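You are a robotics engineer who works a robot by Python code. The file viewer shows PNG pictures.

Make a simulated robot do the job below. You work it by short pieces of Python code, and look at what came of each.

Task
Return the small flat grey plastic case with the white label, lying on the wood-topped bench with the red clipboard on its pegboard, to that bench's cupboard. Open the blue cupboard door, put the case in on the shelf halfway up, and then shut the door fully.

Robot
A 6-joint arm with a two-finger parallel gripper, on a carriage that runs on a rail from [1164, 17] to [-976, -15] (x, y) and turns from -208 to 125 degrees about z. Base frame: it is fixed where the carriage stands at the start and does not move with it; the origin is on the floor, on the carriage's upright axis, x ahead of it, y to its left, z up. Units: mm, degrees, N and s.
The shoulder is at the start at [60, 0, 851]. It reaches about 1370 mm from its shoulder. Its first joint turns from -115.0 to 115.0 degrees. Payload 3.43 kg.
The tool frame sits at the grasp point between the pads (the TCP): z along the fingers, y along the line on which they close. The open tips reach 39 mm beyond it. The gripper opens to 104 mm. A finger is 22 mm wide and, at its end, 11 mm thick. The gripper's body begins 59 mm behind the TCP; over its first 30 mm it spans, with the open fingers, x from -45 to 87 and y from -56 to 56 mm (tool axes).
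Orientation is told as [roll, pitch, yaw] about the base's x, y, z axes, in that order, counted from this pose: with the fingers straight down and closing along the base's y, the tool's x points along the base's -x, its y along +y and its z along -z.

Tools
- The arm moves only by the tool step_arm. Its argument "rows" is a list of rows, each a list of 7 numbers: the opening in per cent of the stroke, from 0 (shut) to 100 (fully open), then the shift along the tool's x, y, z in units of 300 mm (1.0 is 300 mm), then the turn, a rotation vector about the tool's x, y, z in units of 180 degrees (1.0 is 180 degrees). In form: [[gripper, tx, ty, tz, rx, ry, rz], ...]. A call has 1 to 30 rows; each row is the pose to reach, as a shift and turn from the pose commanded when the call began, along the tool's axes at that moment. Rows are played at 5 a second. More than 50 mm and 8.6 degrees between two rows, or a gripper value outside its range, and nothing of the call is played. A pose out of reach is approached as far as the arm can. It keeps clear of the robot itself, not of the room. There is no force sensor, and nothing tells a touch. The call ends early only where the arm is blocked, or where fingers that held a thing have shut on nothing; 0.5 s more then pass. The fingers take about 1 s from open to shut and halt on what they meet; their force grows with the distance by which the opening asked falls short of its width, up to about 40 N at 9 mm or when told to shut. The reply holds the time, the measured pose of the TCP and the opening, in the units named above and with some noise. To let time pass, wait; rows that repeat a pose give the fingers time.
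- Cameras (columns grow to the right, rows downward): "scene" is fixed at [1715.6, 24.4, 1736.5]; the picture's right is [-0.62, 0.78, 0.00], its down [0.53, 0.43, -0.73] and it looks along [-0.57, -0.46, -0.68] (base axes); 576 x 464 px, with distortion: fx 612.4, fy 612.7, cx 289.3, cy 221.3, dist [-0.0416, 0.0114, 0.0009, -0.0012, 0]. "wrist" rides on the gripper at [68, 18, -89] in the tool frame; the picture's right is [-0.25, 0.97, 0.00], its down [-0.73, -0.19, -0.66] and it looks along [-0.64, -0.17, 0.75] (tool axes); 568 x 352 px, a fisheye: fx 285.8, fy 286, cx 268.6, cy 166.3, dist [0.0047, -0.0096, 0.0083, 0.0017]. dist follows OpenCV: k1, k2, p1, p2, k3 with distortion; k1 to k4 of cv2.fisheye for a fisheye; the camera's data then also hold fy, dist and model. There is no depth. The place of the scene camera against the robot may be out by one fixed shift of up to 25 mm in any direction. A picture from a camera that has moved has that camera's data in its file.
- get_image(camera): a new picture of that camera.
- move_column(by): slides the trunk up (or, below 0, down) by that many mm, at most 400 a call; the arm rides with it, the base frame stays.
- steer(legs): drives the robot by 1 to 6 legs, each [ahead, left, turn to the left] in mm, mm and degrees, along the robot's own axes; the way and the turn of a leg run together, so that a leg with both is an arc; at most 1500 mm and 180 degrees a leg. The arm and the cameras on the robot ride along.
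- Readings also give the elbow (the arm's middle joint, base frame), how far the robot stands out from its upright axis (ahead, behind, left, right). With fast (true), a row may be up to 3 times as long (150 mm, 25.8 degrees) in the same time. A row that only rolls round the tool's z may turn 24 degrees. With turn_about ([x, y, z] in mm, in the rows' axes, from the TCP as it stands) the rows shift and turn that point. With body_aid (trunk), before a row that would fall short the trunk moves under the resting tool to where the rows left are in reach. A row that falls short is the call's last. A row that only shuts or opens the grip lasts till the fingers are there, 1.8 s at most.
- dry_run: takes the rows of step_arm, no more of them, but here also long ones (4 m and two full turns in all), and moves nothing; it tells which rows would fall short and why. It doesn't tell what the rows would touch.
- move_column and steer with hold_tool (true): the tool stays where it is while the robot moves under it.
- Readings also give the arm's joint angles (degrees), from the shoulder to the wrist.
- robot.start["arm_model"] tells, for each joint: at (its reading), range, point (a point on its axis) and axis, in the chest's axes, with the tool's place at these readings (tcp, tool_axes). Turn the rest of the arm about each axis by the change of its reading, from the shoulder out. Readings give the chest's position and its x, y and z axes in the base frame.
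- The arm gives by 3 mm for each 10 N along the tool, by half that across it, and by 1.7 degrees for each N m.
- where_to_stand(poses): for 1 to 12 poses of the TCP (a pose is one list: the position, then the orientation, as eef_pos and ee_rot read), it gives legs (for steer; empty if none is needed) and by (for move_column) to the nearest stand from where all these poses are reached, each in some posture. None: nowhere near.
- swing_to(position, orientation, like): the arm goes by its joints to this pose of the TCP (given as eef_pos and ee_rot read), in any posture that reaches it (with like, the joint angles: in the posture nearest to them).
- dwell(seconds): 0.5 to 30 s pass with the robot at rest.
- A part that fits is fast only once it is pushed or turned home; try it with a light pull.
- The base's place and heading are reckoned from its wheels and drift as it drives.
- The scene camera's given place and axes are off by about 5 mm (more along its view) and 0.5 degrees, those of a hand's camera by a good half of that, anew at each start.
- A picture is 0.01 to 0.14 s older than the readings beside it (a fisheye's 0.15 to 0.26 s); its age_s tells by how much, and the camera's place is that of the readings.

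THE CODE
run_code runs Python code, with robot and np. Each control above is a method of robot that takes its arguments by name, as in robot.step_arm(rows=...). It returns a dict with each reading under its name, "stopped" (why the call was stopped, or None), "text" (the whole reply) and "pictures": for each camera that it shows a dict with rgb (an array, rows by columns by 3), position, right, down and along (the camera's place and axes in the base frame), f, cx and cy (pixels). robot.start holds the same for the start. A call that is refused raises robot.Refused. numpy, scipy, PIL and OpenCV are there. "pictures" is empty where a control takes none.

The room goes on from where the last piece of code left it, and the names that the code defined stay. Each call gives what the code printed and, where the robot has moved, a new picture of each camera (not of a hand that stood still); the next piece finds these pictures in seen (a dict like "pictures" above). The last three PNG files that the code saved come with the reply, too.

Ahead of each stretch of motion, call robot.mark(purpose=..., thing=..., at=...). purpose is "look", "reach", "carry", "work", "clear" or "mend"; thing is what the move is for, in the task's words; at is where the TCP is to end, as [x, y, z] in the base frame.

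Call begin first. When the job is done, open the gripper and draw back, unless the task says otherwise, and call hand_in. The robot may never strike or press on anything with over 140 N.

Request:
begin()

```text
The code runs in /workdir/runs/start0.
t: 0.0
eef_pos: [975.7, -154.3, 669.2]
ee_rot: [0.0, -0.1, 0.0]
opening: 104.0
joint angles: [9.6, 55.5, 0.0, 84.0, 0.0, 40.4, -9.6]
elbow: [647.2, -98.1, 1204.7]
trunk travel left (down, up): [-466.0, 524.0]
robot x, y, heading: [-1.0, -2.0, -0.1]
stands out: [1396.0, 1208.0, 402.0, 247.0]
chest position: [-0.6, 1.9, 851.4]
chest axes: [[1.0, 0.0, 0.0], [0.0, 1.0, 0.0], [0.0, 0.0, 1.0]]
at 0 s; pictures: scene, wrist
```

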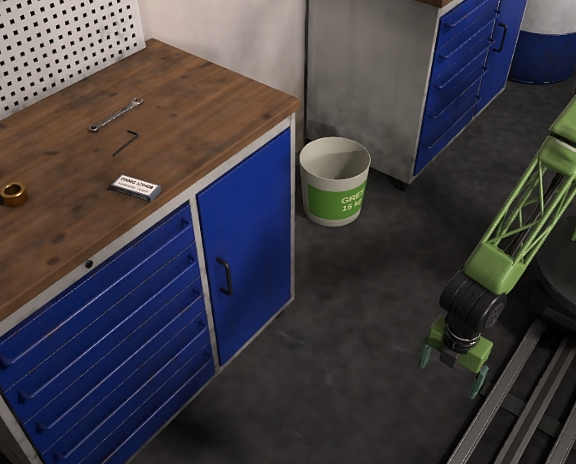

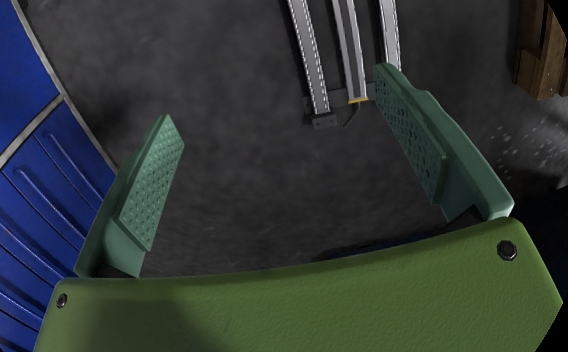

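```python
import json
s=robot.start
for k,v in s.items():
    if k!='pictures': print(k,':',v)
for c,p in s['pictures'].items():
    print(c,{k:v for k,v in p.items() if k!='rgb'})
from PIL import Image
im=Image.fromarray(s['pictures']['scene']['rgb']); im.resize((1728,1392),Image.LANCZOS).save('scene_big.png')
print([m for m in dir(robot) if not m.startswith('_')])
```

```text
stopped : None
text : t: 0.0
eef_pos: [975.7, -154.3, 669.2]
ee_rot: [0.0, -0.1, 0.0]
opening: 104.0
joint angles: [9.6, 55.5, 0.0, 84.0, 0.0, 40.4, -9.6]
elbow: [647.2, -98.1, 1204.7]
trunk travel left (down, up): [-466.0, 524.0]
robot x, y, heading: [-1.0, -2.0, -0.1]
stands out: [1396.0, 1208.0, 402.0, 247.0]
chest position: [-0.6, 1.9, 851.4]
chest axes: [[1.0, 0.0, 0.0], [0.0, 1.0, 0.0], [0.0, 0.0, 1.0]]
t : 0.0
eef_pos : [975.7, -154.3, 669.2]
ee_rot : [0.0, -0.1, 0.0]
opening : 104.0
joint angles : [9.6, 55.5, 0.0, 84.0, 0.0, 40.4, -9.6]
elbow : [647.2, -98.1, 1204.7]
trunk travel left (down, up) : [-466.0, 524.0]
robot x, y, heading : [-1.0, -2.0, -0.1]
stands out : [1396.0, 1208.0, 402.0, 247.0]
chest position : [-0.6, 1.9, 851.4]
chest axes : [[1.0, 0.0, 0.0], [0.0, 1.0, 0.0], [0.0, 0.0, 1.0]]
arm_model : {'at': [9.59, 55.53, 0.0, 84.03, 0.0, 40.45, -9.59], 'range': [[-112.0, 112.0], [-18.0, 155.0], [0.0, 0.0], [2.0, 147.0], [-164.0, 164.0], [-115.0, 115.0], [-172.0, 172.0]], 'point': [[60.0, 0.0, -100.0], [60.0, 0.0, 0.0], [228.3, -28.4, 117.2], [646.8, -99.1, 352.3], [775.8, -120.9, 270.4], [975.9, -154.7, 32.3], [975.9, -154.7, -37.7]], 'axis': [[0.0, 0.0, -1.0], [0.1665, 0.986, 0.0], [0.0, 0.0, 0.0], [0.1665, 0.986, 0.0], [0.6396, -0.108, -0.761], [0.1665, 0.986, 0.0], [-0.0001, 0.0, -1.0]], 'slides': [False, False, False, False, False, False, False], 'tcp': [975.8, -154.7, -182.2],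 'tool_axes': [[-1.0, -0.0001, 0.0001], [-0.0001, 1.0, 0.0], [-0.0001, 0.0, -1.0]]}
scene {'position': array([1715.6,   24.4, 1736.5]), 'right': array([-0.625 ,  0.7806,  0.    ]), 'down': array([ 0.5323,  0.4262, -0.7315]), 'along': array([-0.571 , -0.4571, -0.6819]), 'f': 612.4, 'cx': 289.3, 'cy': 221.3, 'fy': 612.7, 'dist': array([-0.0416,  0.0114,  0.0009, -0.0012,  0.    ]), 'model': 'radial', 'age_s': 0.134}
wrist {'position': array([ 908.2, -137.9,  756.7]), 'right': array([0.2545, 0.9671, 0.    ]), 'down': array([ 0.7286, -0.1917,  0.6576]), 'along': array([ 0.6359, -0.1674, -0.7534]), 'f': 285.8, 'cx': 268.6, 'cy': 166.3, 'fy': 286.0, 'dist': array([ 0.0047, -0.0096,  0.0083,  0.0017]), 'model': 'fisheye', 'age_s': 0.238}
['Refused', 'start']
at 0 s; pictures: scene_big.png
```

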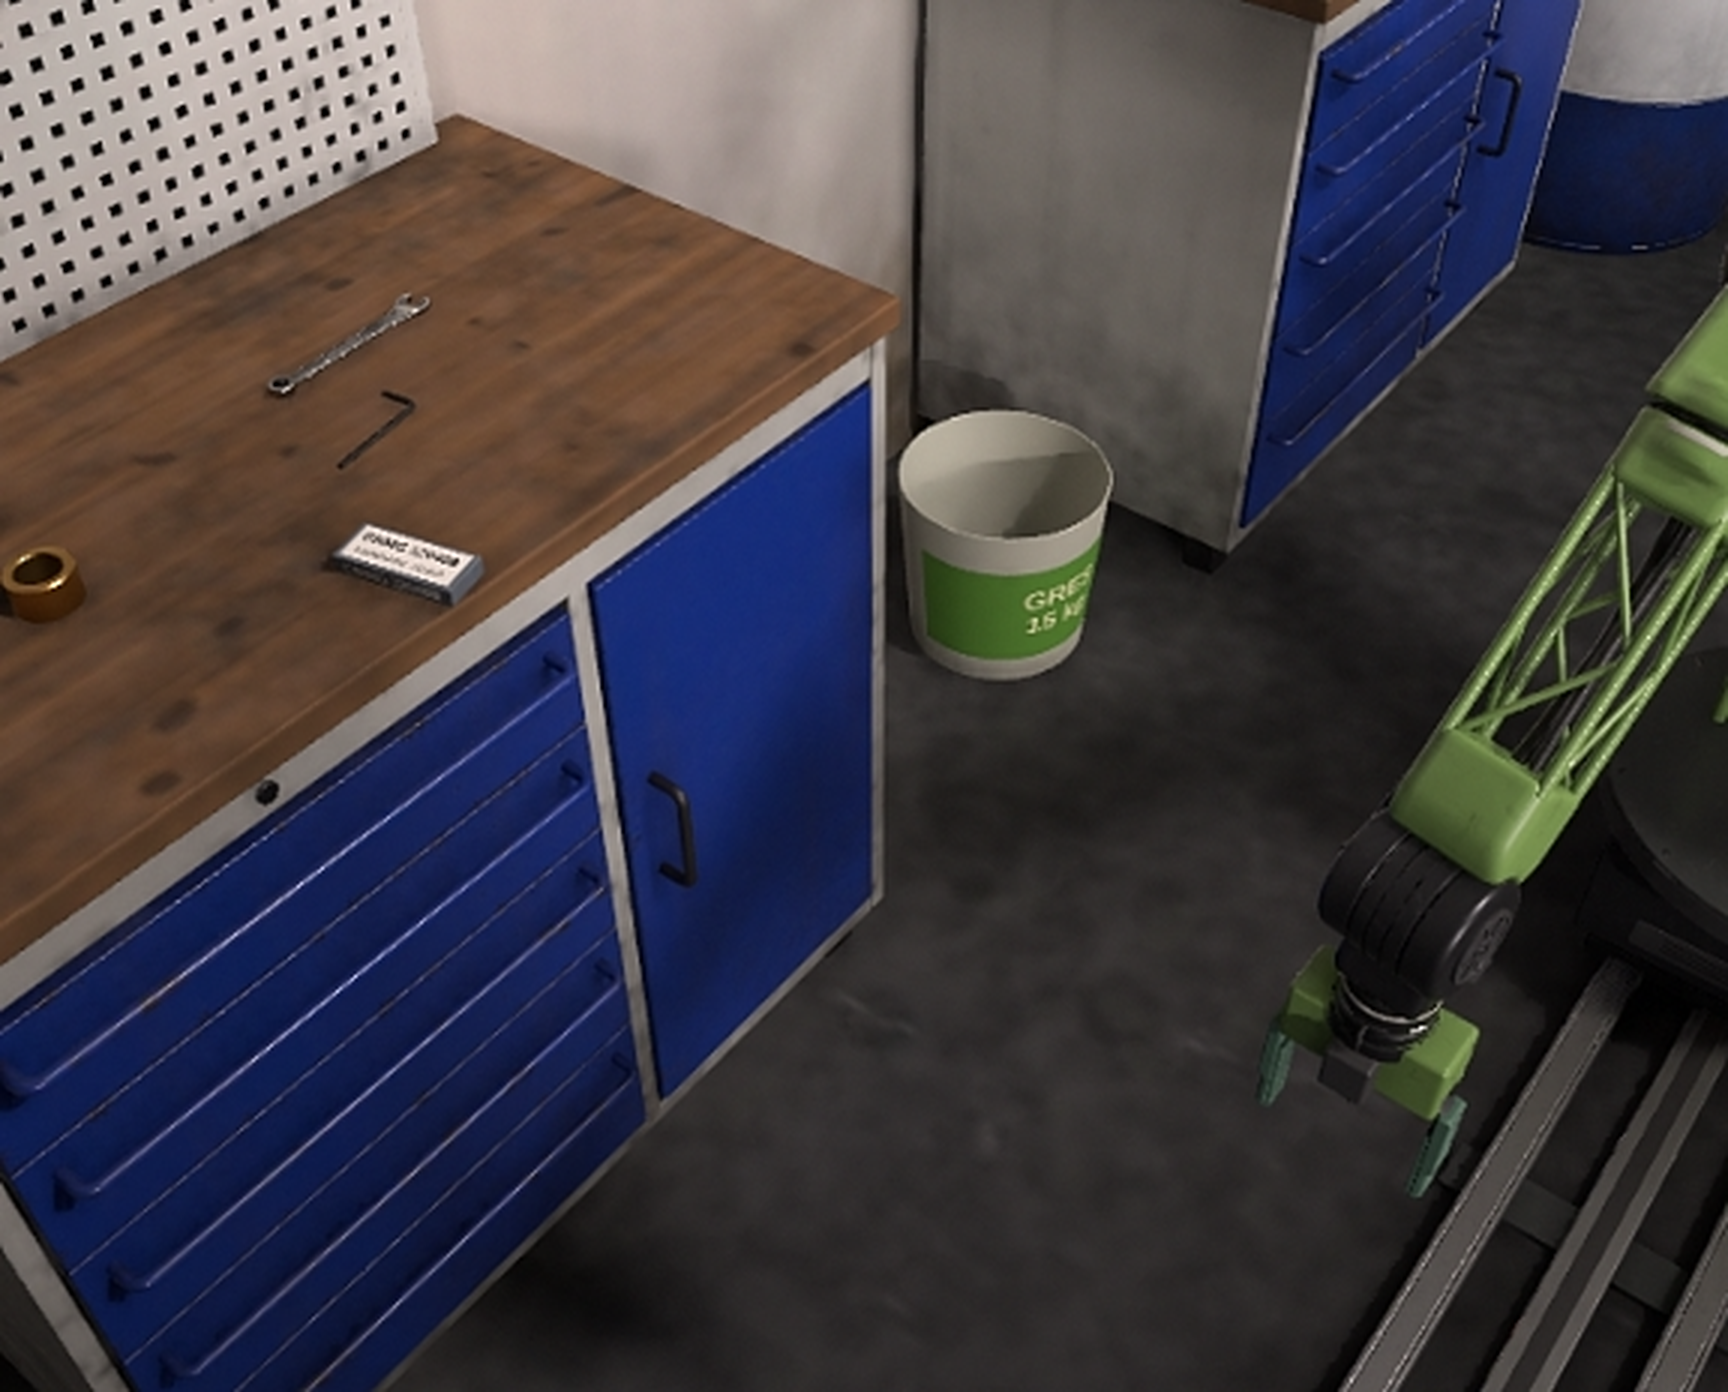

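```python
import cv2
from scipy.spatial.transform import Rotation as Rot
def K(p): return np.array([[p['f'],0,p['cx']],[0,p['fy'],p['cy']],[0,0,1.]])
def Rc(p): return np.array([p['right'],p['down'],p['along']]).T
def ray(p,u,v):
    pt=np.array([[[u,v]]],float)
    if p['model']=='fisheye': n=cv2.fisheye.undistortPoints(pt,K(p),np.array(p['dist'],float))[0,0]
    else: n=cv2.undistortPoints(pt,K(p),np.array(p['dist'],float))[0,0]
    d=Rc(p)@np.array([n[0],n[1],1.]); return np.array(p['position'],float),d/np.linalg.norm(d)
def proj(p,X):
    X=np.atleast_2d(np.array(X,float)); c=(X-np.array(p['position']))@Rc(p)
    if p['model']=='fisheye':
        r=np.hypot(c[:,0],c[:,1]); th=np.arctan2(r,c[:,2]); k=p['dist']
        td=th*(1+k[0]*th**2+k[1]*th**4+k[2]*th**6+k[3]*th**8)
        return np.c_[p['cx']+p['f']*td*c[:,0]/r,p['cy']+p['fy']*td*c[:,1]/r]
    return cv2.projectPoints(c,np.zeros(3),np.zeros(3),K(p),np.array(p['dist'],float))[0][:,0]
def hit(p,u,v,ax,val):
    o,d=ray(p,u,v); return o+d*(val-o[ax])/d[ax]
def tri(*rs):
    A=np.zeros((3,3));b=np.zeros(3)
    for o,d in rs:
        M=np.eye(3)-np.outer(d,d);A+=M;b+=M@o
    X=np.linalg.solve(A,b); return X,[float(np.linalg.norm(np.cross(X-o,d))) for o,d in rs]
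def snap(cam,n=4):
    ps=[robot.get_image(camera=cam)['pictures'][cam] for i in range(n)]
    p=dict(ps[-1]); p['rgb']=np.mean([q['rgb'].astype(float) for q in ps],0).round().astype(np.uint8)
    for k in ['position','right','down','along']: p[k]=np.mean([q[k] for q in ps],0)
    return p
from PIL import ImageDraw
def zoom(p,box,s,name,gain=1.0,gamma=1.0,pts=None,step=10):
    x0,y0,x1,y1=box
    a=(np.clip((p['rgb'][y0:y1,x0:x1]/255.*gain),0,1)**gamma*255).astype(np.uint8)
    im=Image.fromarray(a).resize(((x1-x0)*s,(y1-y0)*s),Image.BICUBIC); d=ImageDraw.Draw(im)
    for x in range(-(-x0//step)*step,x1,step):
        X=(x-x0+.5)*s; d.line([X,0,X,8],fill='yellow'); d.text((X+2,8),str(x),fill='yellow')
    for y in range(-(-y0//step)*step,y1,step):
        Y=(y-y0+.5)*s; d.line([0,Y,8,Y],fill='yellow'); d.text((10,Y-5),str(y),fill='yellow')
    if pts is not None:
        for u,v in pts:
            X=(u-x0+.5)*s;Y=(v-y0+.5)*s; d.ellipse([X-2,Y-2,X+2,Y+2],fill='red')
    im.save(name)
S0=snap('scene',8); W0=snap('wrist',8)
zoom(S0,(90,150,250,310),8,'a.png',gamma=.7)
zoom(S0,(180,80,330,390),5,'b.png',gamma=.6)
zoom(W0,(0,0,160,352),4,'c.png',gamma=.7)
```

```text
at 0 s; pictures: a.png, b.png, c.png
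```

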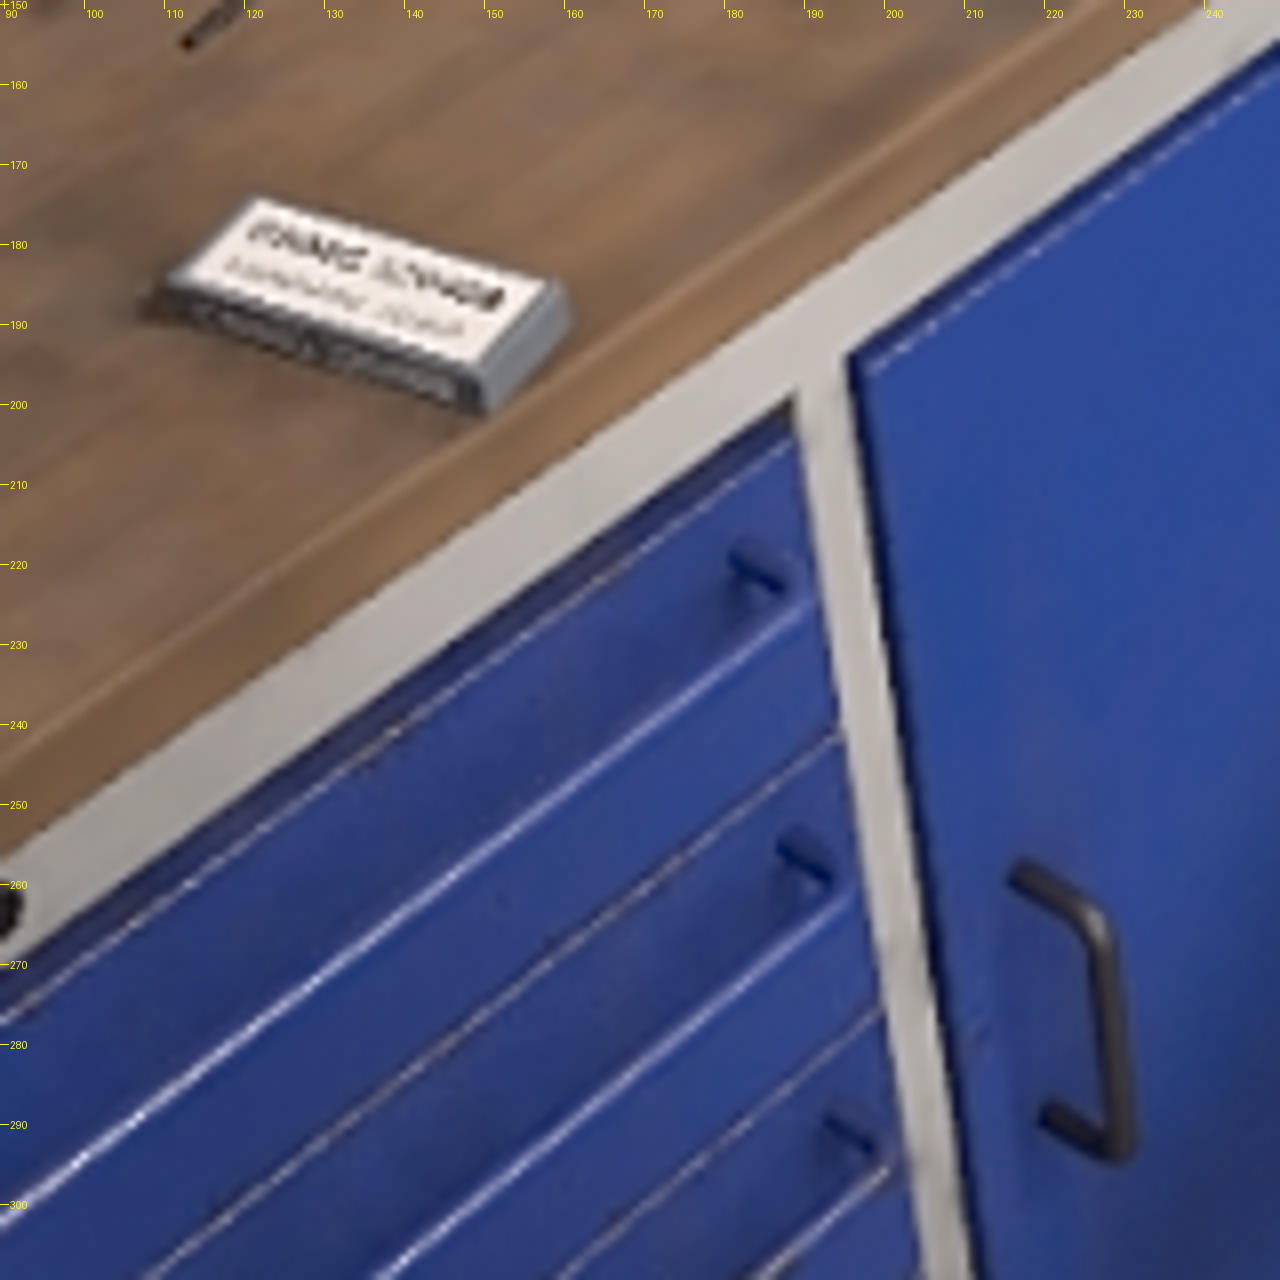

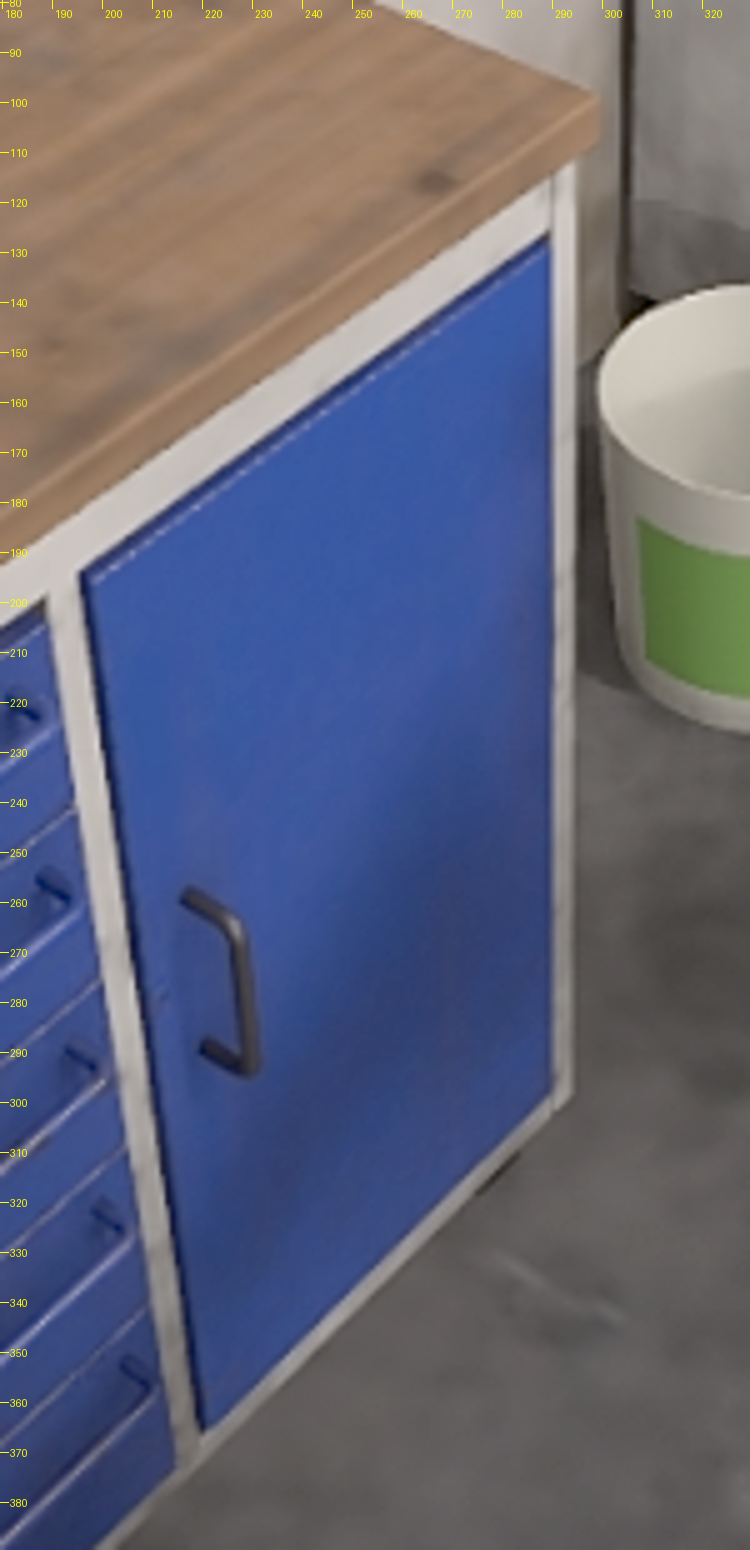

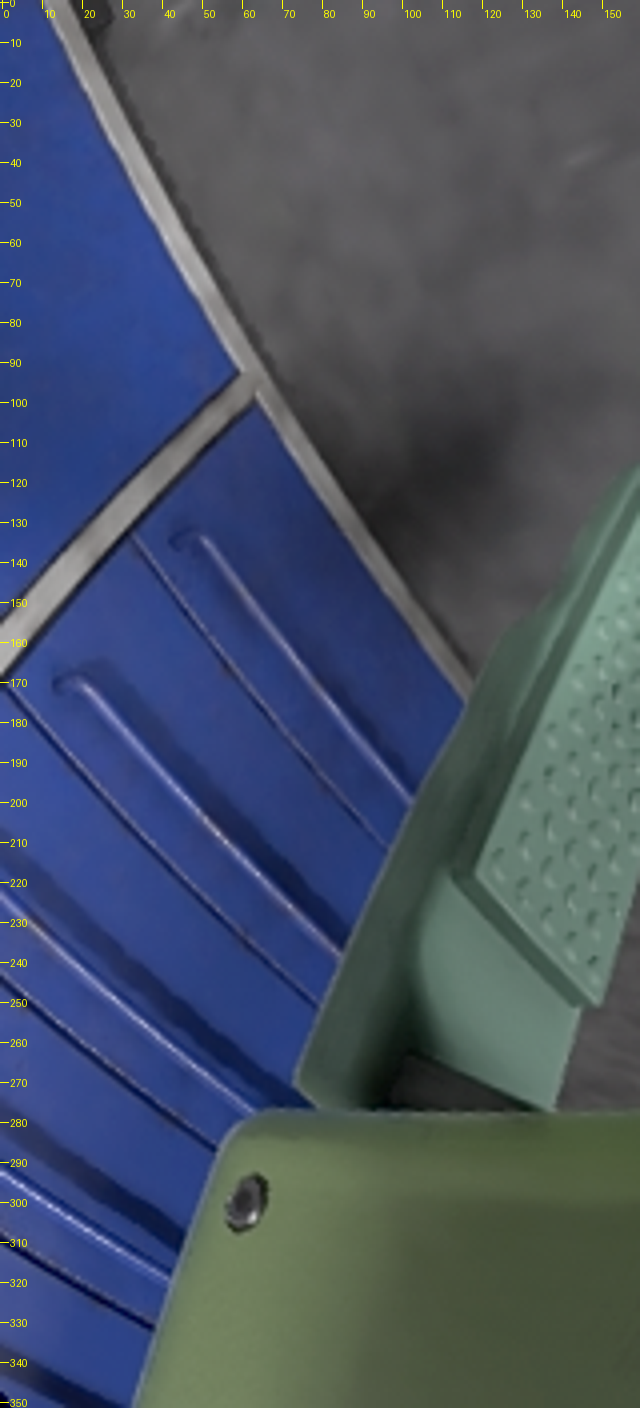

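```python
for n,a,b in [('door LL',(220.5,366.5),(59,92)),('drawer LR',(215,373),(63,97.5)),('dr5 top',(209.3,340.7),(32,133)),('dr4 top',(204.5,309),(0,171))]:
    print(n,tri(ray(S0,*a),ray(W0,*b)))
# gripper check
tcp=np.array(s['eef_pos'])
print(proj(S0,[tcp+[0,57,-39],tcp+[0,-57,-39]]))
# bench direction
for z in (900,):
    for uv in [(299,99),(90,243.5),(0,307),(153,38),(197.5,196.5),(289.5,128)]:
        print(uv,hit(S0,*uv,2,z).round(1))
zoom(S0,(400,290,520,410),8,'a.png',gamma=.7,pts=proj(S0,[tcp+[0,57,-39],tcp+[0,-57,-39],tcp]))
```

```text
door LL (array([1011.55798827, -810.26304396,  114.09616362]), [7.342432870959173, 7.3424328709590485])
drawer LR (array([1034.9829925 , -812.34717787,  107.34061834]), [5.630677196857042, 5.630677196857079])
dr5 top (array([1041.83462473, -808.98906963,  282.94701116]), [6.3775986040804895, 6.3775986040806485])
dr4 top (array([1042.57325596, -809.1139499 ,  428.52535137]), [5.734060962813591, 5.7340609628136745])
[[470.43738292 400.82882176]
 [421.37993956 370.9166654 ]]
(299, 99) [ 641.9 -803.3  900. ]
(90, 243.5) [1305.1 -798.   900. ]
(0, 307) [1504.  -794.8  900. ]
(153, 38) [  644.1 -1352.4   900. ]
(197.5, 196.5) [1075.9 -734.1  900. ]
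(289.5, 128) [ 758.8 -740.9  900. ]
at 0 s; pictures: a.png
```

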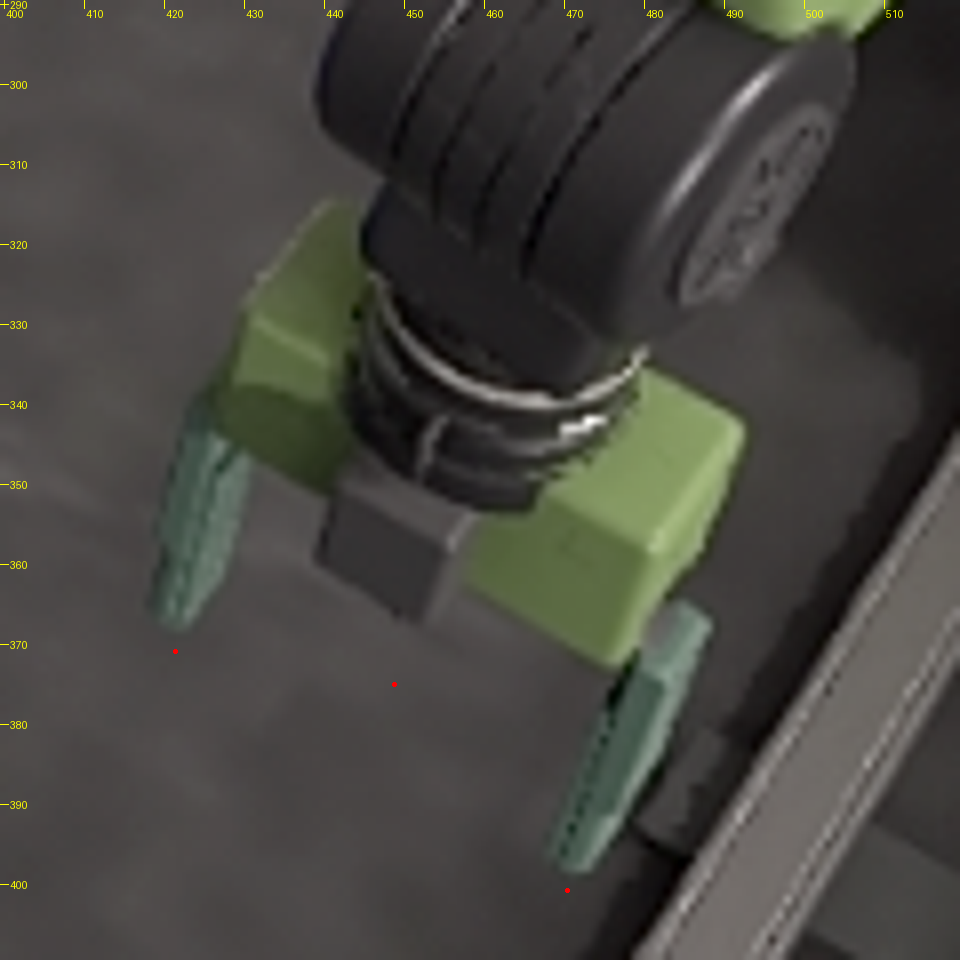

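```python
S0c=dict(S0); 
# shift the scene camera so the fingertips match
sh=np.zeros(3)
for X,uv in [(tcp+[0,57,-39],(471.3,396.8)),(tcp+[0,-57,-39],(421.5,366.5))]:
    o,d=ray(S0,*uv); e=(X-o)-d*((X-o)@d); print(e); sh+=e/2
S0c['position']=S0['position']+sh
for n,a,b in [('door LL',(220.5,366.5),(59,92)),('drawer LR',(215,373),(63,97.5)),('dr5 top',(209.3,340.7),(32,133)),('dr4 top',(204.5,309),(0,171))]:
    print(n,tri(ray(S0c,*a),ray(W0,*b)))
def hitpl(p,u,v,P,n):
    o,d=ray(p,u,v); return o+d*((np.array(P)-o)@n)/(d@n)
a=np.radians(0.7); nrm=np.array([-np.sin(a),np.cos(a),0]); P0=np.array([1015,-810,0.])
for n,uv in dict(TL=(197.5,196.5),TR=(289.5,128),BR=(290,298.5),BL=(220.5,366.5),h1=(217,258.5),h2=(221,289),cabR=(294.5,112),cabRB=(294,298.5)).items():
    print(n,hitpl(S0c,*uv,P0,nrm).round(1))
for off in (30,35,40,45):
    print(off,[hitpl(S0c,*uv,P0+nrm*off,nrm).round(1) for uv in [(227,264.5),(228.3,279),(229.8,294)]])
for off in (0,10,20):
    print(off,[hitpl(S0c,*uv,P0+nrm*off,nrm).round(1) for uv in [(299,99),(299,107),(90,243.5),(90,256)]])
for uv in [(121,174),(159,184.5),(149,196),(110,185)]: print(hit(S0c,*uv,2,910).round(1))
print('bucket',hit(S0c,332,226,2,0),hit(S0c,332,208,2,0),hit(S0c,335,159,2,280),hit(S0c,300,159,2,280),hit(S0c,370,159,2,280))
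```

```text
[ 6.35073     2.22554734 -4.55189261]
[ 6.2207631   4.07589016 -5.10239094]
door LL (array([1014.2961664 , -811.2935744 ,  108.37185023]), [3.308608236572838, 3.3086082365727325])
drawer LR (array([1037.81323626, -813.40578354,  101.57942534]), [1.61623172438613, 1.6162317243861652])
dr5 top (array([1044.79965319, -809.16370147,  278.7427786 ]), [2.225051830267918, 2.225051830268045])
dr4 top (array([1045.57656114, -808.49382623,  425.28508961]), [1.5034082356933873, 1.5034082356934464])
TL [1015.5 -810.   808. ]
TR [ 669.5 -814.2  811.6]
BR [ 666.4 -814.3  112.6]
BL [1015.4 -810.   116.8]
h1 [ 977.6 -810.5  568.8]
h2 [ 976.  -810.5  445.7]
cabR [ 648.2 -814.5  850.4]
cabRB [ 643.8 -814.5   91.3]
30 [array([ 972.2, -780.5,  561.4]), array([ 972.8, -780.5,  505.3]), array([ 972.9, -780.5,  443.9])]
35 [array([ 976.9, -775.5,  568.7]), array([ 977.5, -775.5,  513. ]), array([ 977.6, -775.5,  452. ])]
40 [array([ 981.6, -770.4,  576. ]), array([ 982.2, -770.4,  520.7]), array([ 982.3, -770.4,  460. ])]
45 [array([ 986.3, -765.3,  583.4]), array([ 986.9, -765.3,  528.4]), array([ 987. , -765.3,  468.1])]
0 [array([ 629.3, -814.7,  880.5]), array([ 628.9, -814.7,  856. ]), array([1305.6, -806.4,  883.4]), array([1313.6, -806.4,  854.6])]
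10 [array([ 642.5, -804.6,  890.7]), array([ 642.1, -804.6,  866.5]), array([1310.6, -796.4,  893.6]), array([1318.5, -796.3,  865.1])]
20 [array([ 655.7, -794.4,  901. ]), array([ 655.3, -794.4,  877.1]), array([1315.6, -786.3,  903.8]), array([1323.4, -786.2,  875.7])]
[1143.5 -899.2  910. ]
[1116.6 -808.6  910. ]
[1154.9 -796.9  910. ]
[1182.3 -888.4  910. ]
bucket [ 184.14375709 -978.39006674    0.        ] [   93.81877981 -1043.42061182     0.        ] [  116.17700078 -1029.14494993   280.        ] [  201.77597932 -1135.79662171   280.        ] [  30.33290333 -922.39782176  280.        ]
at 0 s; pictures: none, as the robot has not moved
```

```python
from scipy.spatial.transform import Slerp
from scipy.optimize import least_squares
from scipy.interpolate import CubicSpline
R0=np.diag([-1.,1,-1])
def RM(rpy): return Rot.from_euler('xyz',rpy,degrees=True).as_matrix()@R0
def RPY(R): return Rot.from_matrix(R@R0.T).as_euler('xyz',degrees=True)
def ori(th,psi): return RM([0,-th,psi])
AM=s['arm_model']; JI=[0,1,3,4,5,6]
def fk(q,chest):
    R=np.eye(3);t=np.zeros(3);pts=[]
    for k,i in enumerate(JI):
        p=np.array(AM['point'][i]);ax=np.array(AM['axis'][i]);ax=ax/np.linalg.norm(ax)
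        pts.append(R@p+t+chest)
        r=Rot.from_rotvec(ax*np.radians(q[k]-AM['at'][i])).as_matrix()
        t=R@(p-r@p)+t;R=R@r
    return R@np.array(AM['tcp'])+t+chest,R@np.array(AM['tool_axes']).T,pts
def ik(P,R,chest,q0):
    def f(q):
        p,r,_=fk(q,chest); return np.r_[p-P,300*Rot.from_matrix(r@R.T).as_rotvec()]
    o=least_squares(f,q0); return o.x,np.abs(o.fun).max()
def mkrows(P0_,R0_,poses):
    return [[float(g),*map(float,R0_.T@(np.array(P)-P0_)/300),*map(float,Rot.from_matrix(R0_.T@R).as_rotvec()/np.pi)] for P,R,g in poses]
def timed(fn,vmax=42,wmax=7.5,ramp=3,nmin=3):
    # fn(u)->(P,R,g), u in 0..1; even pace with soft start and stop
    us=np.linspace(0,1,301); ps=[fn(u) for u in us]
    c=np.r_[0,np.cumsum([max(np.linalg.norm(b[0]-a[0])/vmax,np.degrees(Rot.from_matrix(a[1].T@b[1]).magnitude())/wmax,1e-9) for a,b in zip(ps,ps[1:])])]
    n=nmin
    while True:
        v=np.array([min(1,(i+1)/(ramp+.5),(n-i)/(ramp+.5)) for i in range(n)])
        if v.sum()>=c[-1]: break
        n+=1
    return [fn(u) for u in np.interp(np.cumsum(v)/v.sum()*c[-1],c,us)]
def bez(pts,u):
    p=[np.array(x,float) for x in pts]
    while len(p)>1: p=[a*(1-u)+b*u for a,b in zip(p,p[1:])]
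    return p[0]
def curve(pts,Ra,Rb,ga,gb,r0=0,r1=1,g0=0,g1=1):
    sl=Slerp([0,1],Rot.from_matrix([Ra,Rb]))
    return lambda u:(bez(pts,u),sl(np.clip((u-r0)/(r1-r0),0,1)).as_matrix(),ga+(gb-ga)*np.clip((u-g0)/(g1-g0),0,1))
last=s
def cur(): return np.array(last['eef_pos'],float),RM(last['ee_rot'])
def show(r):
    print({k:r[k] for k in ['t','eef_pos','ee_rot','opening','joint angles','elbow','chest position','robot x, y, heading','stopped']})
def play(poses,base=None,**kw):
    global last,CMD
    P,R=base if base is not None else cur()
    last=robot.step_arm(rows=mkrows(P,R,poses),**kw); CMD=(np.array(poses[-1][0]),poses[-1][1]); show(last); return last
def Rz(a): return Rot.from_euler('z',a,degrees=True).as_matrix()
q0=np.array([s['joint angles'][i] for i in JI])
H=np.array([667,-814,0.]); Rg=ori(60,-89.3); Pg=np.array([977,-776,508.])-Rg[:,2]*20
for ch in ([0,0,851],[560,8,851],[560,8,680]):
    q=q0.copy(); print(ch)
    for a in (0,30,60,90,100):
        q,e=ik(H+Rz(a)@(Pg-H),Rz(a)@Rg,np.array(ch),q); print(a,q.round(),round(e,2),fk(q,np.array(ch))[2][2].round())
    if ch[0]>0:
        for P in ([1141,-837,918],[860,-905,500]):
            q,e=ik(np.array(P),ori(43,-73.5),np.array(ch),[70,50,100,0,-20,0]); print(P,q.round(),round(e,2),[p.round() for p in fk(q,np.array(ch))[2][2:5]])
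P,R=cur()
path=timed(curve([P,[976,-400,640],[976,-620,560]],R,Rg,100,55))
print(len(path)); print(robot.dry_run(rows=mkrows(P,R,path))['text'])
```

```text
[0, 0, 851]
0 [ 32.  84.  45. -82.  47. 117.] 0.0 [ 646. -367.  877.]
30 [  31.   71.   88. -142.   42.  165.] 0.0 [ 631. -343. 1036.]
60 [  38.   66.  114. -188.   60.  180.] 0.0 [ 575. -398. 1085.]
90 [  54.   66.  123. -231.   65.  172.] 0.0 [ 441. -527. 1087.]
100 [  60.   66.  121. -247.   63.  172.] 0.0 [ 383. -564. 1088.]
[560, 8, 851]
0 [ 59.  66. 116.  30. -62.   1.] 0.0 [ 959. -547. 1087.]
30 [ 67.  69. 138.  -7. -86.  -3.] 0.0 [ 875. -600. 1059.]
60 [ 91.  72. 145. -51. -81. -32.] 0.0 [ 608. -661. 1024.]
90 [ 111.   67.  132. -100.  -55.  -21.] 0.0 [ 389. -604. 1076.]
100 [ 113.   66.  124. -118.  -54.  -11.] 0.0 [ 361. -589. 1086.]
[1141, -837, 918] [ 56.  40.  92. -63.  14.  75.] 0.0 [array([ 890., -389., 1349.]), array([ 969., -505., 1285.]), array([1099., -697., 1075.])]
[860, -905, 500] [ 76.  66. 101.  -3. -30.   1.] 0.0 [array([ 781., -619., 1094.]), array([ 801., -695.,  961.]), array([ 818., -765.,  657.])]
[560, 8, 680]
0 [ 59.  51. 120.  34. -53.  -5.] 0.0 [ 916. -477. 1074.]
30 [ 67.  50. 143.  -7. -74.  -2.] 0.0 [ 837. -510. 1083.]
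60 [ 91.  52. 151. -53. -73. -21.] 0.0 [ 610. -565. 1067.]
90 [ 111.   50.  137. -107.  -58.   -8.] 0.0 [ 423. -515. 1088.]
100 [ 113.   50.  129. -124.  -60.    1.] 0.0 [ 397. -506. 1085.]
[1141, -837, 918] [ 56.  33.  82. -29.  26.  39.] 0.0 [array([ 855., -337., 1231.]), array([ 941., -463., 1210.]), array([1099., -697., 1075.])]
[860, -905, 500] [ 76.  53. 105.  -4. -20.   2.] 0.0 [array([ 763., -550., 1063.]), array([ 788., -647.,  945.]), array([ 818., -765.,  657.])]
17
would fall short: row 3, 4, 5, 6, 7, 8, 9, 10, 11, 12, 13, 14, 15, 16, 17 (row 3: the arm would meet the robot's body; short by 7.0 mm and 2.0 degrees; no clear posture reaches the last pose from here; with body_aid the robot looks for a place from which the rows are in reach)
at 0 s; pictures: scene, wrist
```

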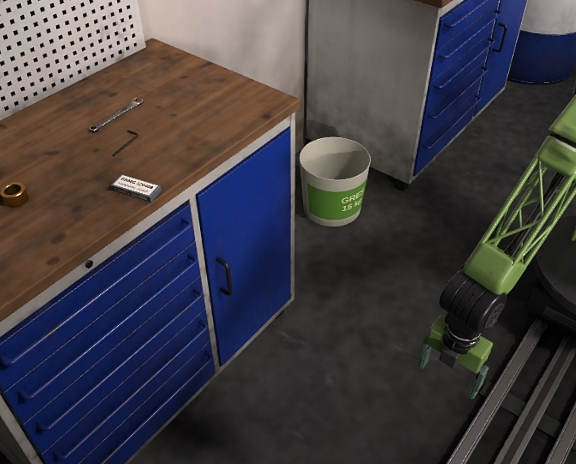

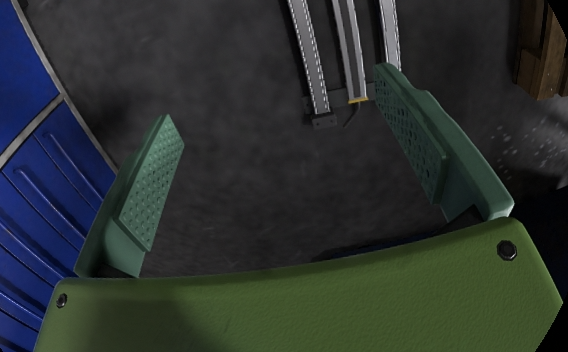

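```python
ch0=np.array(s['chest position'])
q=q0.copy()
for p in path[:5]:
    q,e=ik(p[0],p[1],ch0,q); print(q.round(1),p[0].round())
def dry_q(qs):
    poses=[(*fk(q,ch0)[:2],100) for q in qs]
    return robot.dry_run(rows=mkrows(*cur(),poses))['text']
for j,dl in [(0,3),(0,-3),(1,2),(1,-2),(2,2),(2,-2),(3,5),(3,-5),(4,-5),(4,2.5),(5,6),(5,-5)]:
    print(j,dl,dry_q([q0+np.eye(6)[j]*dl*k for k in range(1,31)])[:420])
def pose6(P,R): return [*map(float,P),*map(float,RPY(R))]
door=[pose6(H+Rz(a)@(Pg-H),Rz(a)@Rg) for a in (0,30,60,90)]
oth=[pose6(P,ori(43,-73.5)) for P in ([1141,-837,918],[860,-905,500])]
for ps in (door[:1],door,oth,door+oth): print(robot.where_to_stand(poses=ps)['text'])
```

```text
[10.1 55.5 84.4 -1.2 39.  -7.6] [ 976. -164.  668.]
[10.9 55.4 85.1 -3.9 36.3 -3.1] [ 976. -183.  666.]
[12.1 55.4 86.  -8.8 32.5  4.7] [ 976. -212.  662.]
[ 13.4  55.6  86.8 -16.2  28.7  15.4] [ 976. -246.  656.]
[ 14.6  56.1  87.3 -25.7  25.7  28.4] [ 976. -279.  651.]
0 3 would fall short: row 1, 2, 3, 4, 5, 6, 7, 8, 9, 10, 11, 12, 13, 14, 15, 16, 17, 18, 19, 20, 21, 22, 23, 24, 25, 26, 27, 28, 29, 30 (row 1: the arm would meet the robot's body; short by 13.0 mm and 1.0 degrees; another posture of the arm reaches the last pose; with body_aid the robot looks for a place from which the rows are in reach)
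0 -3 would fall short: row 8, 9, 10, 11, 12, 13, 14, 15, 16, 17, 18, 19, 20, 21, 22, 23, 24, 25, 26, 27, 28, 29, 30 (row 8: the arm would meet the robot's body; short by 47.0 mm and 3.0 degrees; another posture of the arm reaches the last pose; with body_aid the robot looks for a place from which the rows are in reach)
1 2 would fall short: row 28, 29, 30 (row 28: the arm would meet the robot's body; short by 26.0 mm and 2.0 degrees; the last pose is in reach with the trunk moved by -100.0 mm; with body_aid the robot looks for a place from which the rows are in reach)
1 -2 every row is in reach
2 2 every row is in reach
2 -2 every row is in reach
3 5 every row is in reach
3 -5 every row is in reach
4 -5 every row is in reach
4 2.5 every row is in reach
5 6 every row is in reach
5 -5 every row is in reach
legs: [[210.3, 3.2, 0.0], [0.0, 0.0, -30.0]]
by: 0.0
legs: None
by: None
legs: [[509.1, 7.6, 0.0], [0.0, 0.0, 15.0]]
by: 100.0
legs: None
by: None
at 0 s; pictures: scene, wrist
```

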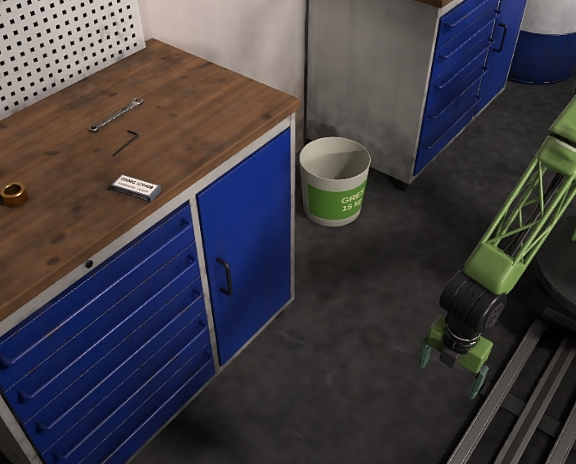

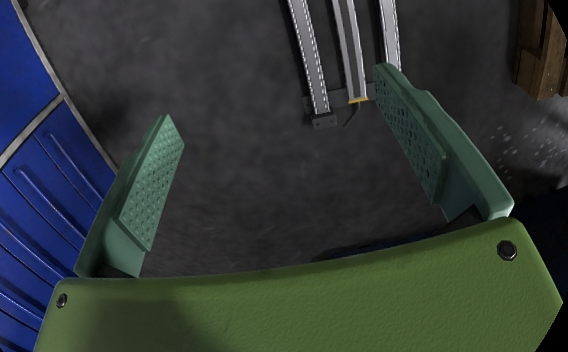

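```python
import re
def first_short(t):
    m=re.search(r'\(row (\d+): ([^;]*)',t); return (int(m.group(1)),m.group(2)) if m else None
for q2 in (0,10,20,30,35,40,45,50,55,60,65,70,80,90):
    out=[]
    for q3 in (84,120):
        qa=q0.copy(); qa[1]=q2; qa[2]=q3; qa[0]=0
        qs=[(q0+qa)/2,qa]+[qa+np.eye(6)[0]*4*k for k in range(1,28)]
        try:
            t=dry_q(qs); f=first_short(t); out.append((q3,None if f is None else (qs[f[0]-1][0],f[0],f[1])))
        except robot.Refused as e: out.append(str(e)[:80])
    print(q2,out)
```

```text
0 [(84, (np.float64(12.0), 5, "the arm would meet the robot's body")), (120, (np.float64(12.0), 5, "the arm would meet the robot's body"))]
10 [(84, (np.float64(16.0), 6, "the arm would meet the robot's body")), (120, (np.float64(16.0), 6, "the arm would meet the robot's body"))]
20 [(84, (np.float64(16.0), 6, "the arm would meet the robot's body")), (120, (np.float64(16.0), 6, "the arm would meet the robot's body"))]
30 [(84, (np.float64(12.0), 5, "the arm would meet the robot's body")), (120, (np.float64(16.0), 6, "the arm would meet the robot's body"))]
35 [(84, (np.float64(16.0), 6, "the arm would meet the robot's body")), (120, (np.float64(16.0), 6, "the arm would meet the robot's body"))]
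40 [(84, (np.float64(16.0), 6, "the arm would meet the robot's body")), (120, (np.float64(16.0), 6, "the arm would meet the robot's body"))]
45 [(84, (np.float64(16.0), 6, "the arm would meet the robot's body")), (120, (np.float64(16.0), 6, "the arm would meet the robot's body"))]
50 [(84, (np.float64(16.0), 6, "the arm would meet the robot's body")), (120, (np.float64(16.0), 6, "the arm would meet the robot's body"))]
55 [(84, (np.float64(16.0), 6, "the arm would meet the robot's body")), (120, (np.float64(16.0), 6, "the arm would meet the robot's body"))]
60 [(84, (np.float64(16.0), 6, "the arm would meet the robot's body")), (120, (np.float64(16.0), 6, "the arm would meet the robot's body"))]
65 [(84, (np.float64(16.0), 6, "the arm would meet the robot's body")), (120, (np.float64(16.0), 6, "the arm would meet the robot's body"))]
70 [(84, (np.float64(16.0), 6, "the arm would meet the robot's body")), (120, (np.float64(16.0), 6, "the arm would meet the robot's body"))]
80 [(84, (np.float64(12.0), 5, "the arm would meet the robot's body")), (120, (np.float64(16.0), 6, "the arm would meet the robot's body"))]
90 [(84, (np.float64(16.0), 6, "the arm would meet the robot's body")), (120, (np.float64(16.0), 6, "the arm would meet the robot's body"))]
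at 0 s; pictures: scene, wrist
```

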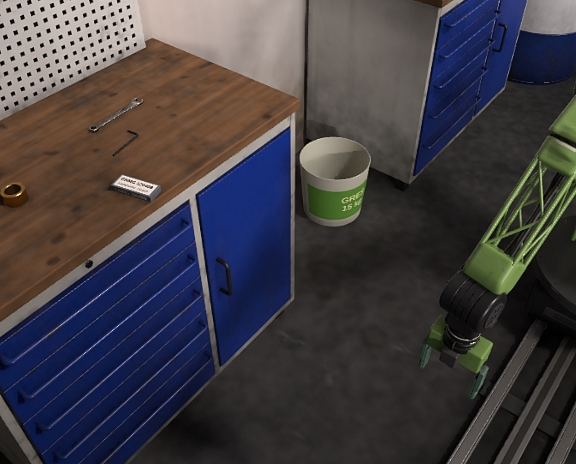

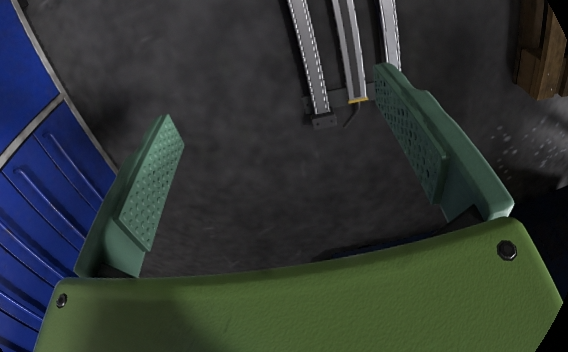

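```python
for q1 in list(range(-110,111,5)):
    qa=q0.copy(); qa[0]=q1
    t=dry_q([qa]); print(q1,t[:10] if 'every' in t else t[t.find('(row'):][:200])
```

```text
short by 1150.0 mm and 84.0 degrees; no clear posture reaches the last pose from here; it does with the tool turned by [-12.0, 27.0, 0.0] degrees about the
-100 (row 1: the arm would meet the robot's body; short by 1116.0 mm and 81.0 degrees; another posture of the arm reaches the last pose; with body_aid the robot looks for a place from which the rows are in
-95 (row 1: the arm would meet the robot's body; short by 1079.0 mm and 76.0 degrees; another posture of the arm reaches the last pose; with body_aid the robot looks for a place from which the rows are in
-90 (row 1: the arm would meet the robot's body; short by 1038.0 mm and 73.0 degrees; another posture of the arm reaches the last pose; with body_aid the robot looks for a place from which the rows are in
-85 (row 1: the arm would meet the robot's body; short by 992.0 mm and 69.0 degrees; another posture of the arm reaches the last pose; with body_aid the robot looks for a place from which the rows are in 
-80 (row 1: the arm would meet the robot's body; short by 944.0 mm and 64.0 degrees; another posture of the arm reaches the last pose; with body_aid the robot looks for a place from which the rows are in 
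-75 (row 1: the arm would meet the robot's body; short by 892.0 mm and 61.0 degrees; the last pose is in reach with the trunk moved by 100.0 mm; with body_aid the robot looks for a place from which the ro
-70 (row 1: the arm would meet the robot's body; short by 835.0 mm and 56.0 degrees; the last pose is in reach with the trunk moved by 100.0 mm; with body_aid the robot looks for a place from which the ro
-65 (row 1: the arm would meet the robot's body; short by 778.0 mm and 52.0 degrees; no clear posture reaches the last pose from here; with body_aid the robot looks for a place from which the rows are in 
-60 (row 1: the arm would meet the robot's body; short by 716.0 mm and 47.0 degrees; no clear posture reaches the last pose from here; with body_aid the robot looks for a place from which the rows are in 
-55 (row 1: the arm would meet the robot's body; short by 651.0 mm and 42.0 degrees; no clear posture reaches the last pose from here; with body_aid the robot looks for a place from which the rows are in 
-50 (row 1: the arm would meet the robot's body; short by 585.0 mm and 38.0 degrees; no clear posture reaches the last pose from here; with body_aid the robot looks for a place from which the rows are in 
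-45 (row 1: the arm would meet the robot's body; short by 515.0 mm and 33.0 degrees; no clear posture reaches the last pose from here; with body_aid the robot looks for a place from which the rows are in 
-40 (row 1: the arm would meet the robot's body; short by 443.0 mm and 28.0 degrees; no clear posture reaches the last pose from here; with body_aid the robot looks for a place from which the rows are in 
-35 (row 1: the arm would meet the robot's body; short by 370.0 mm and 24.0 degrees; no clear posture reaches the last pose from here; with body_aid the robot looks for a place from which the rows are in 
-30 (row 1: the arm would meet the robot's body; short by 294.0 mm and 18.0 degrees; no clear posture reaches the last pose from here; with body_aid the robot looks for a place from which the rows are in 
-25 (row 1: the arm would meet the robot's body; short by 217.0 mm and 14.0 degrees; no clear posture reaches the last pose from here; with body_aid the robot looks for a place from which the rows are in 
-20 (row 1: the arm would meet the robot's body; short by 138.0 mm and 9.0 degrees; the last pose is in reach with the trunk moved by 100.0 mm; with body_aid the robot looks for a place from which the row
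-15 (row 1: the arm would meet the robot's body; short by 56.0 mm and 3.0 degrees; the last pose is in reach with the trunk moved by 100.0 mm; with body_aid the robot looks for a place from which the rows
-10 every row 
-5 every row 
0 every row 
5 every row 
10 every row 
15 (row 1: the arm would meet the robot's body; short by 53.0 mm and 4.0 degrees; the last pose is in reach with the trunk moved by 50.0 mm; with body_aid the robot looks for a place from which the rows 
20 (row 1: the arm would meet the robot's body; short by 133.0 mm and 8.0 degrees; the last pose is in reach with the trunk moved by 100.0 mm; with body_aid the robot looks for a place from which the row
25 (row 1: the arm would meet the robot's body; short by 214.0 mm and 13.0 degrees; no clear posture reaches the last pose from here; with body_aid the robot looks for a place from which the rows are in 
30 (row 1: the arm would meet the robot's body; short by 293.0 mm and 18.0 degrees; no clear posture reaches the last pose from here; with body_aid the robot looks for a place from which the rows are in 
35 (row 1: the arm would meet the robot's body; short by 372.0 mm and 24.0 degrees; no clear posture reaches the last pose from here; with body_aid the robot looks for a place from which the rows are in 
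40 (row 1: the arm would meet the robot's body; short by 451.0 mm and 28.0 degrees; no clear posture reaches the last pose from here; with body_aid the robot looks for a place from which the rows are in 
45 (row 1: the arm would meet the robot's body; short by 529.0 mm and 33.0 degrees; no clear posture reaches the last pose from here; with body_aid the robot looks for a place from which the rows are in 
50 (row 1: the arm would meet the robot's body; short by 605.0 mm and 38.0 degrees; no clear posture reaches the last pose from here; with body_aid the robot looks for a place from which the rows are in 
55 (row 1: the arm would meet the robot's body; short by 680.0 mm and 43.0 degrees; no clear posture reaches the last pose from here; with body_aid the robot looks for a place from which the rows are in 
60 (row 1: the arm would meet the robot's body; short by 753.0 mm and 48.0 degrees; no clear posture reaches the last pose from here; with body_aid the robot looks for a place from which the rows are in 
65 (row 1: the arm would meet the robot's body; short by 826.0 mm and 53.0 degrees; no clear posture reaches the last pose from here; with body_aid the robot looks for a place from which the rows are in 
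70 (row 1: the arm would meet the robot's body; short by 896.0 mm and 58.0 degrees; the last pose is in reach with the trunk moved by 100.0 mm; with body_aid the robot looks for a place from which the ro
75 (row 1: the arm would meet the robot's body; short by 963.0 mm and 62.0 degrees; the last pose is in reach with the trunk moved by 100.0 mm; with body_aid the robot looks for a place from which the ro
80 (row 1: the arm would meet the robot's body; short by 1029.0 mm and 67.0 degrees; another posture of the arm reaches the last pose; with body_aid the robot looks for a place from which the rows are in
85 (row 1: the arm would meet the robot's body; short by 1094.0 mm and 73.0 degrees; another posture of the arm reaches the last pose; with body_aid the robot looks for a place from which the rows are in
90 (row 1: the arm would meet the robot's body; short by 1155.0 mm and 77.0 degrees; another posture of the arm reaches the last pose; with body_aid the robot looks for a place from which the rows are in
95 (row 1: the arm would meet the robot's body; short by 1214.0 mm and 82.0 degrees; another posture of the arm reaches the last pose; with body_aid the robot looks for a place from which the rows are in
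100 (row 1: the arm would meet the robot's body; short by 1271.0 mm and 87.0 degrees; another posture of the arm reaches the last pose; with body_aid the robot looks for a place from which the rows are in
105 (row 1: the arm would meet the robot's body; short by 1325.0 mm and 92.0 degrees; no clear posture reaches the last pose from here; it does with the tool turned by [3.0, 30.0, 0.0] degrees about the b
110 (row 1: the arm would meet the robot's body; short by 1375.0 mm and 96.0 degrees; no clear posture reaches the last pose from here; with body_aid the robot looks for a place from which the rows are in
at 0 s; pictures: scene, wrist
```

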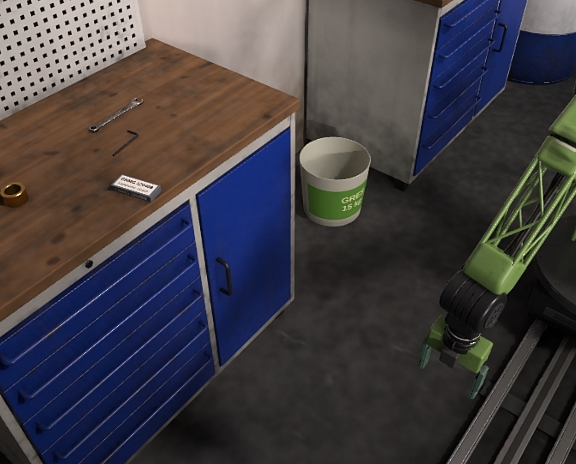

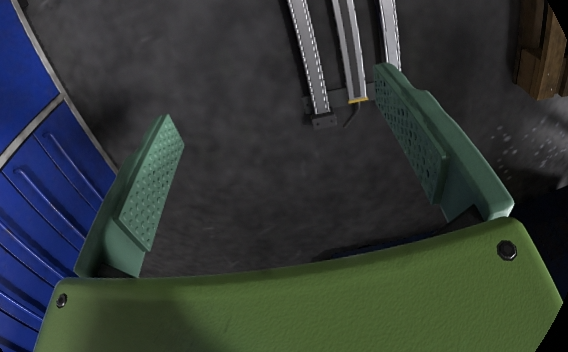

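```python
def dry_p(P,R):
    t=robot.dry_run(rows=mkrows(*cur(),[(P,R,100)]))['text']; return t[:10] if 'every' in t else t[t.find('degrees;')+8:][:110]
for az in (14,17,20,22,24,27,30,35,45):
    for z in (300,700,1200):
        P=np.array([60+750*np.cos(np.radians(az)),-750*np.sin(np.radians(az)),z])
        print(az,z,dry_p(P,ori(10,-az)))
print(robot.where_to_stand(poses=[pose6(P,ori(10,-45))])['text'])
```

```text
14 300  the last pose is in reach with the trunk moved by 50.0 mm; with body_aid the robot looks for a place from whi
14 700  the last pose is in reach with the trunk moved by 50.0 mm; with body_aid the robot looks for a place from whi
14 1200  the last pose is in reach with the trunk moved by 50.0 mm; with body_aid the robot looks for a place from whi
17 300  the last pose is in reach with the trunk moved by 100.0 mm; with body_aid the robot looks for a place from wh
17 700  the last pose is in reach with the trunk moved by 100.0 mm; with body_aid the robot looks for a place from wh
17 1200  the last pose is in reach with the trunk moved by 100.0 mm; with body_aid the robot looks for a place from wh
20 300  the last pose is in reach with the trunk moved by 100.0 mm; with body_aid the robot looks for a place from wh
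20 700  the last pose is in reach with the trunk moved by 100.0 mm; with body_aid the robot looks for a place from wh
20 1200  the last pose is in reach with the trunk moved by 100.0 mm; with body_aid the robot looks for a place from wh
22 300  no clear posture reaches the last pose from here; with body_aid the robot looks for a place from which the ro
22 700  no clear posture reaches the last pose from here; with body_aid the robot looks for a place from which the ro
22 1200  no clear posture reaches the last pose from here; with body_aid the robot looks for a place from which the ro
24 300  no clear posture reaches the last pose from here; with body_aid the robot looks for a place from which the ro
24 700  no clear posture reaches the last pose from here; with body_aid the robot looks for a place from which the ro
24 1200  no clear posture reaches the last pose from here; with body_aid the robot looks for a place from which the ro
27 300  no clear posture reaches the last pose from here; with body_aid the robot looks for a place from which the ro
27 700  no clear posture reaches the last pose from here; with body_aid the robot looks for a place from which the ro
27 1200  no clear posture reaches the last pose from here; with body_aid the robot looks for a place from which the ro
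30 300  no clear posture reaches the last pose from here; with body_aid the robot looks for a place from which the ro
30 700  no clear posture reaches the last pose from here; with body_aid the robot looks for a place from which the ro
30 1200  no clear posture reaches the last pose from here; with body_aid the robot looks for a place from which the ro
35 300  no clear posture reaches the last pose from here; with body_aid the robot looks for a place from which the ro
35 700  no clear posture reaches the last pose from here; with body_aid the robot looks for a place from which the ro
35 1200  no clear posture reaches the last pose from here; with body_aid the robot looks for a place from which the ro
45 300  no clear posture reaches the last pose from here; with body_aid the robot looks for a place from which the ro
45 700  no clear posture reaches the last pose from here; with body_aid the robot looks for a place from which the ro
45 1200  no clear posture reaches the last pose from here; with body_aid the robot looks for a place from which the ro
legs: [[0.0, 0.0, 30.0]]
by: 100.0
at 0 s; pictures: scene, wrist
```

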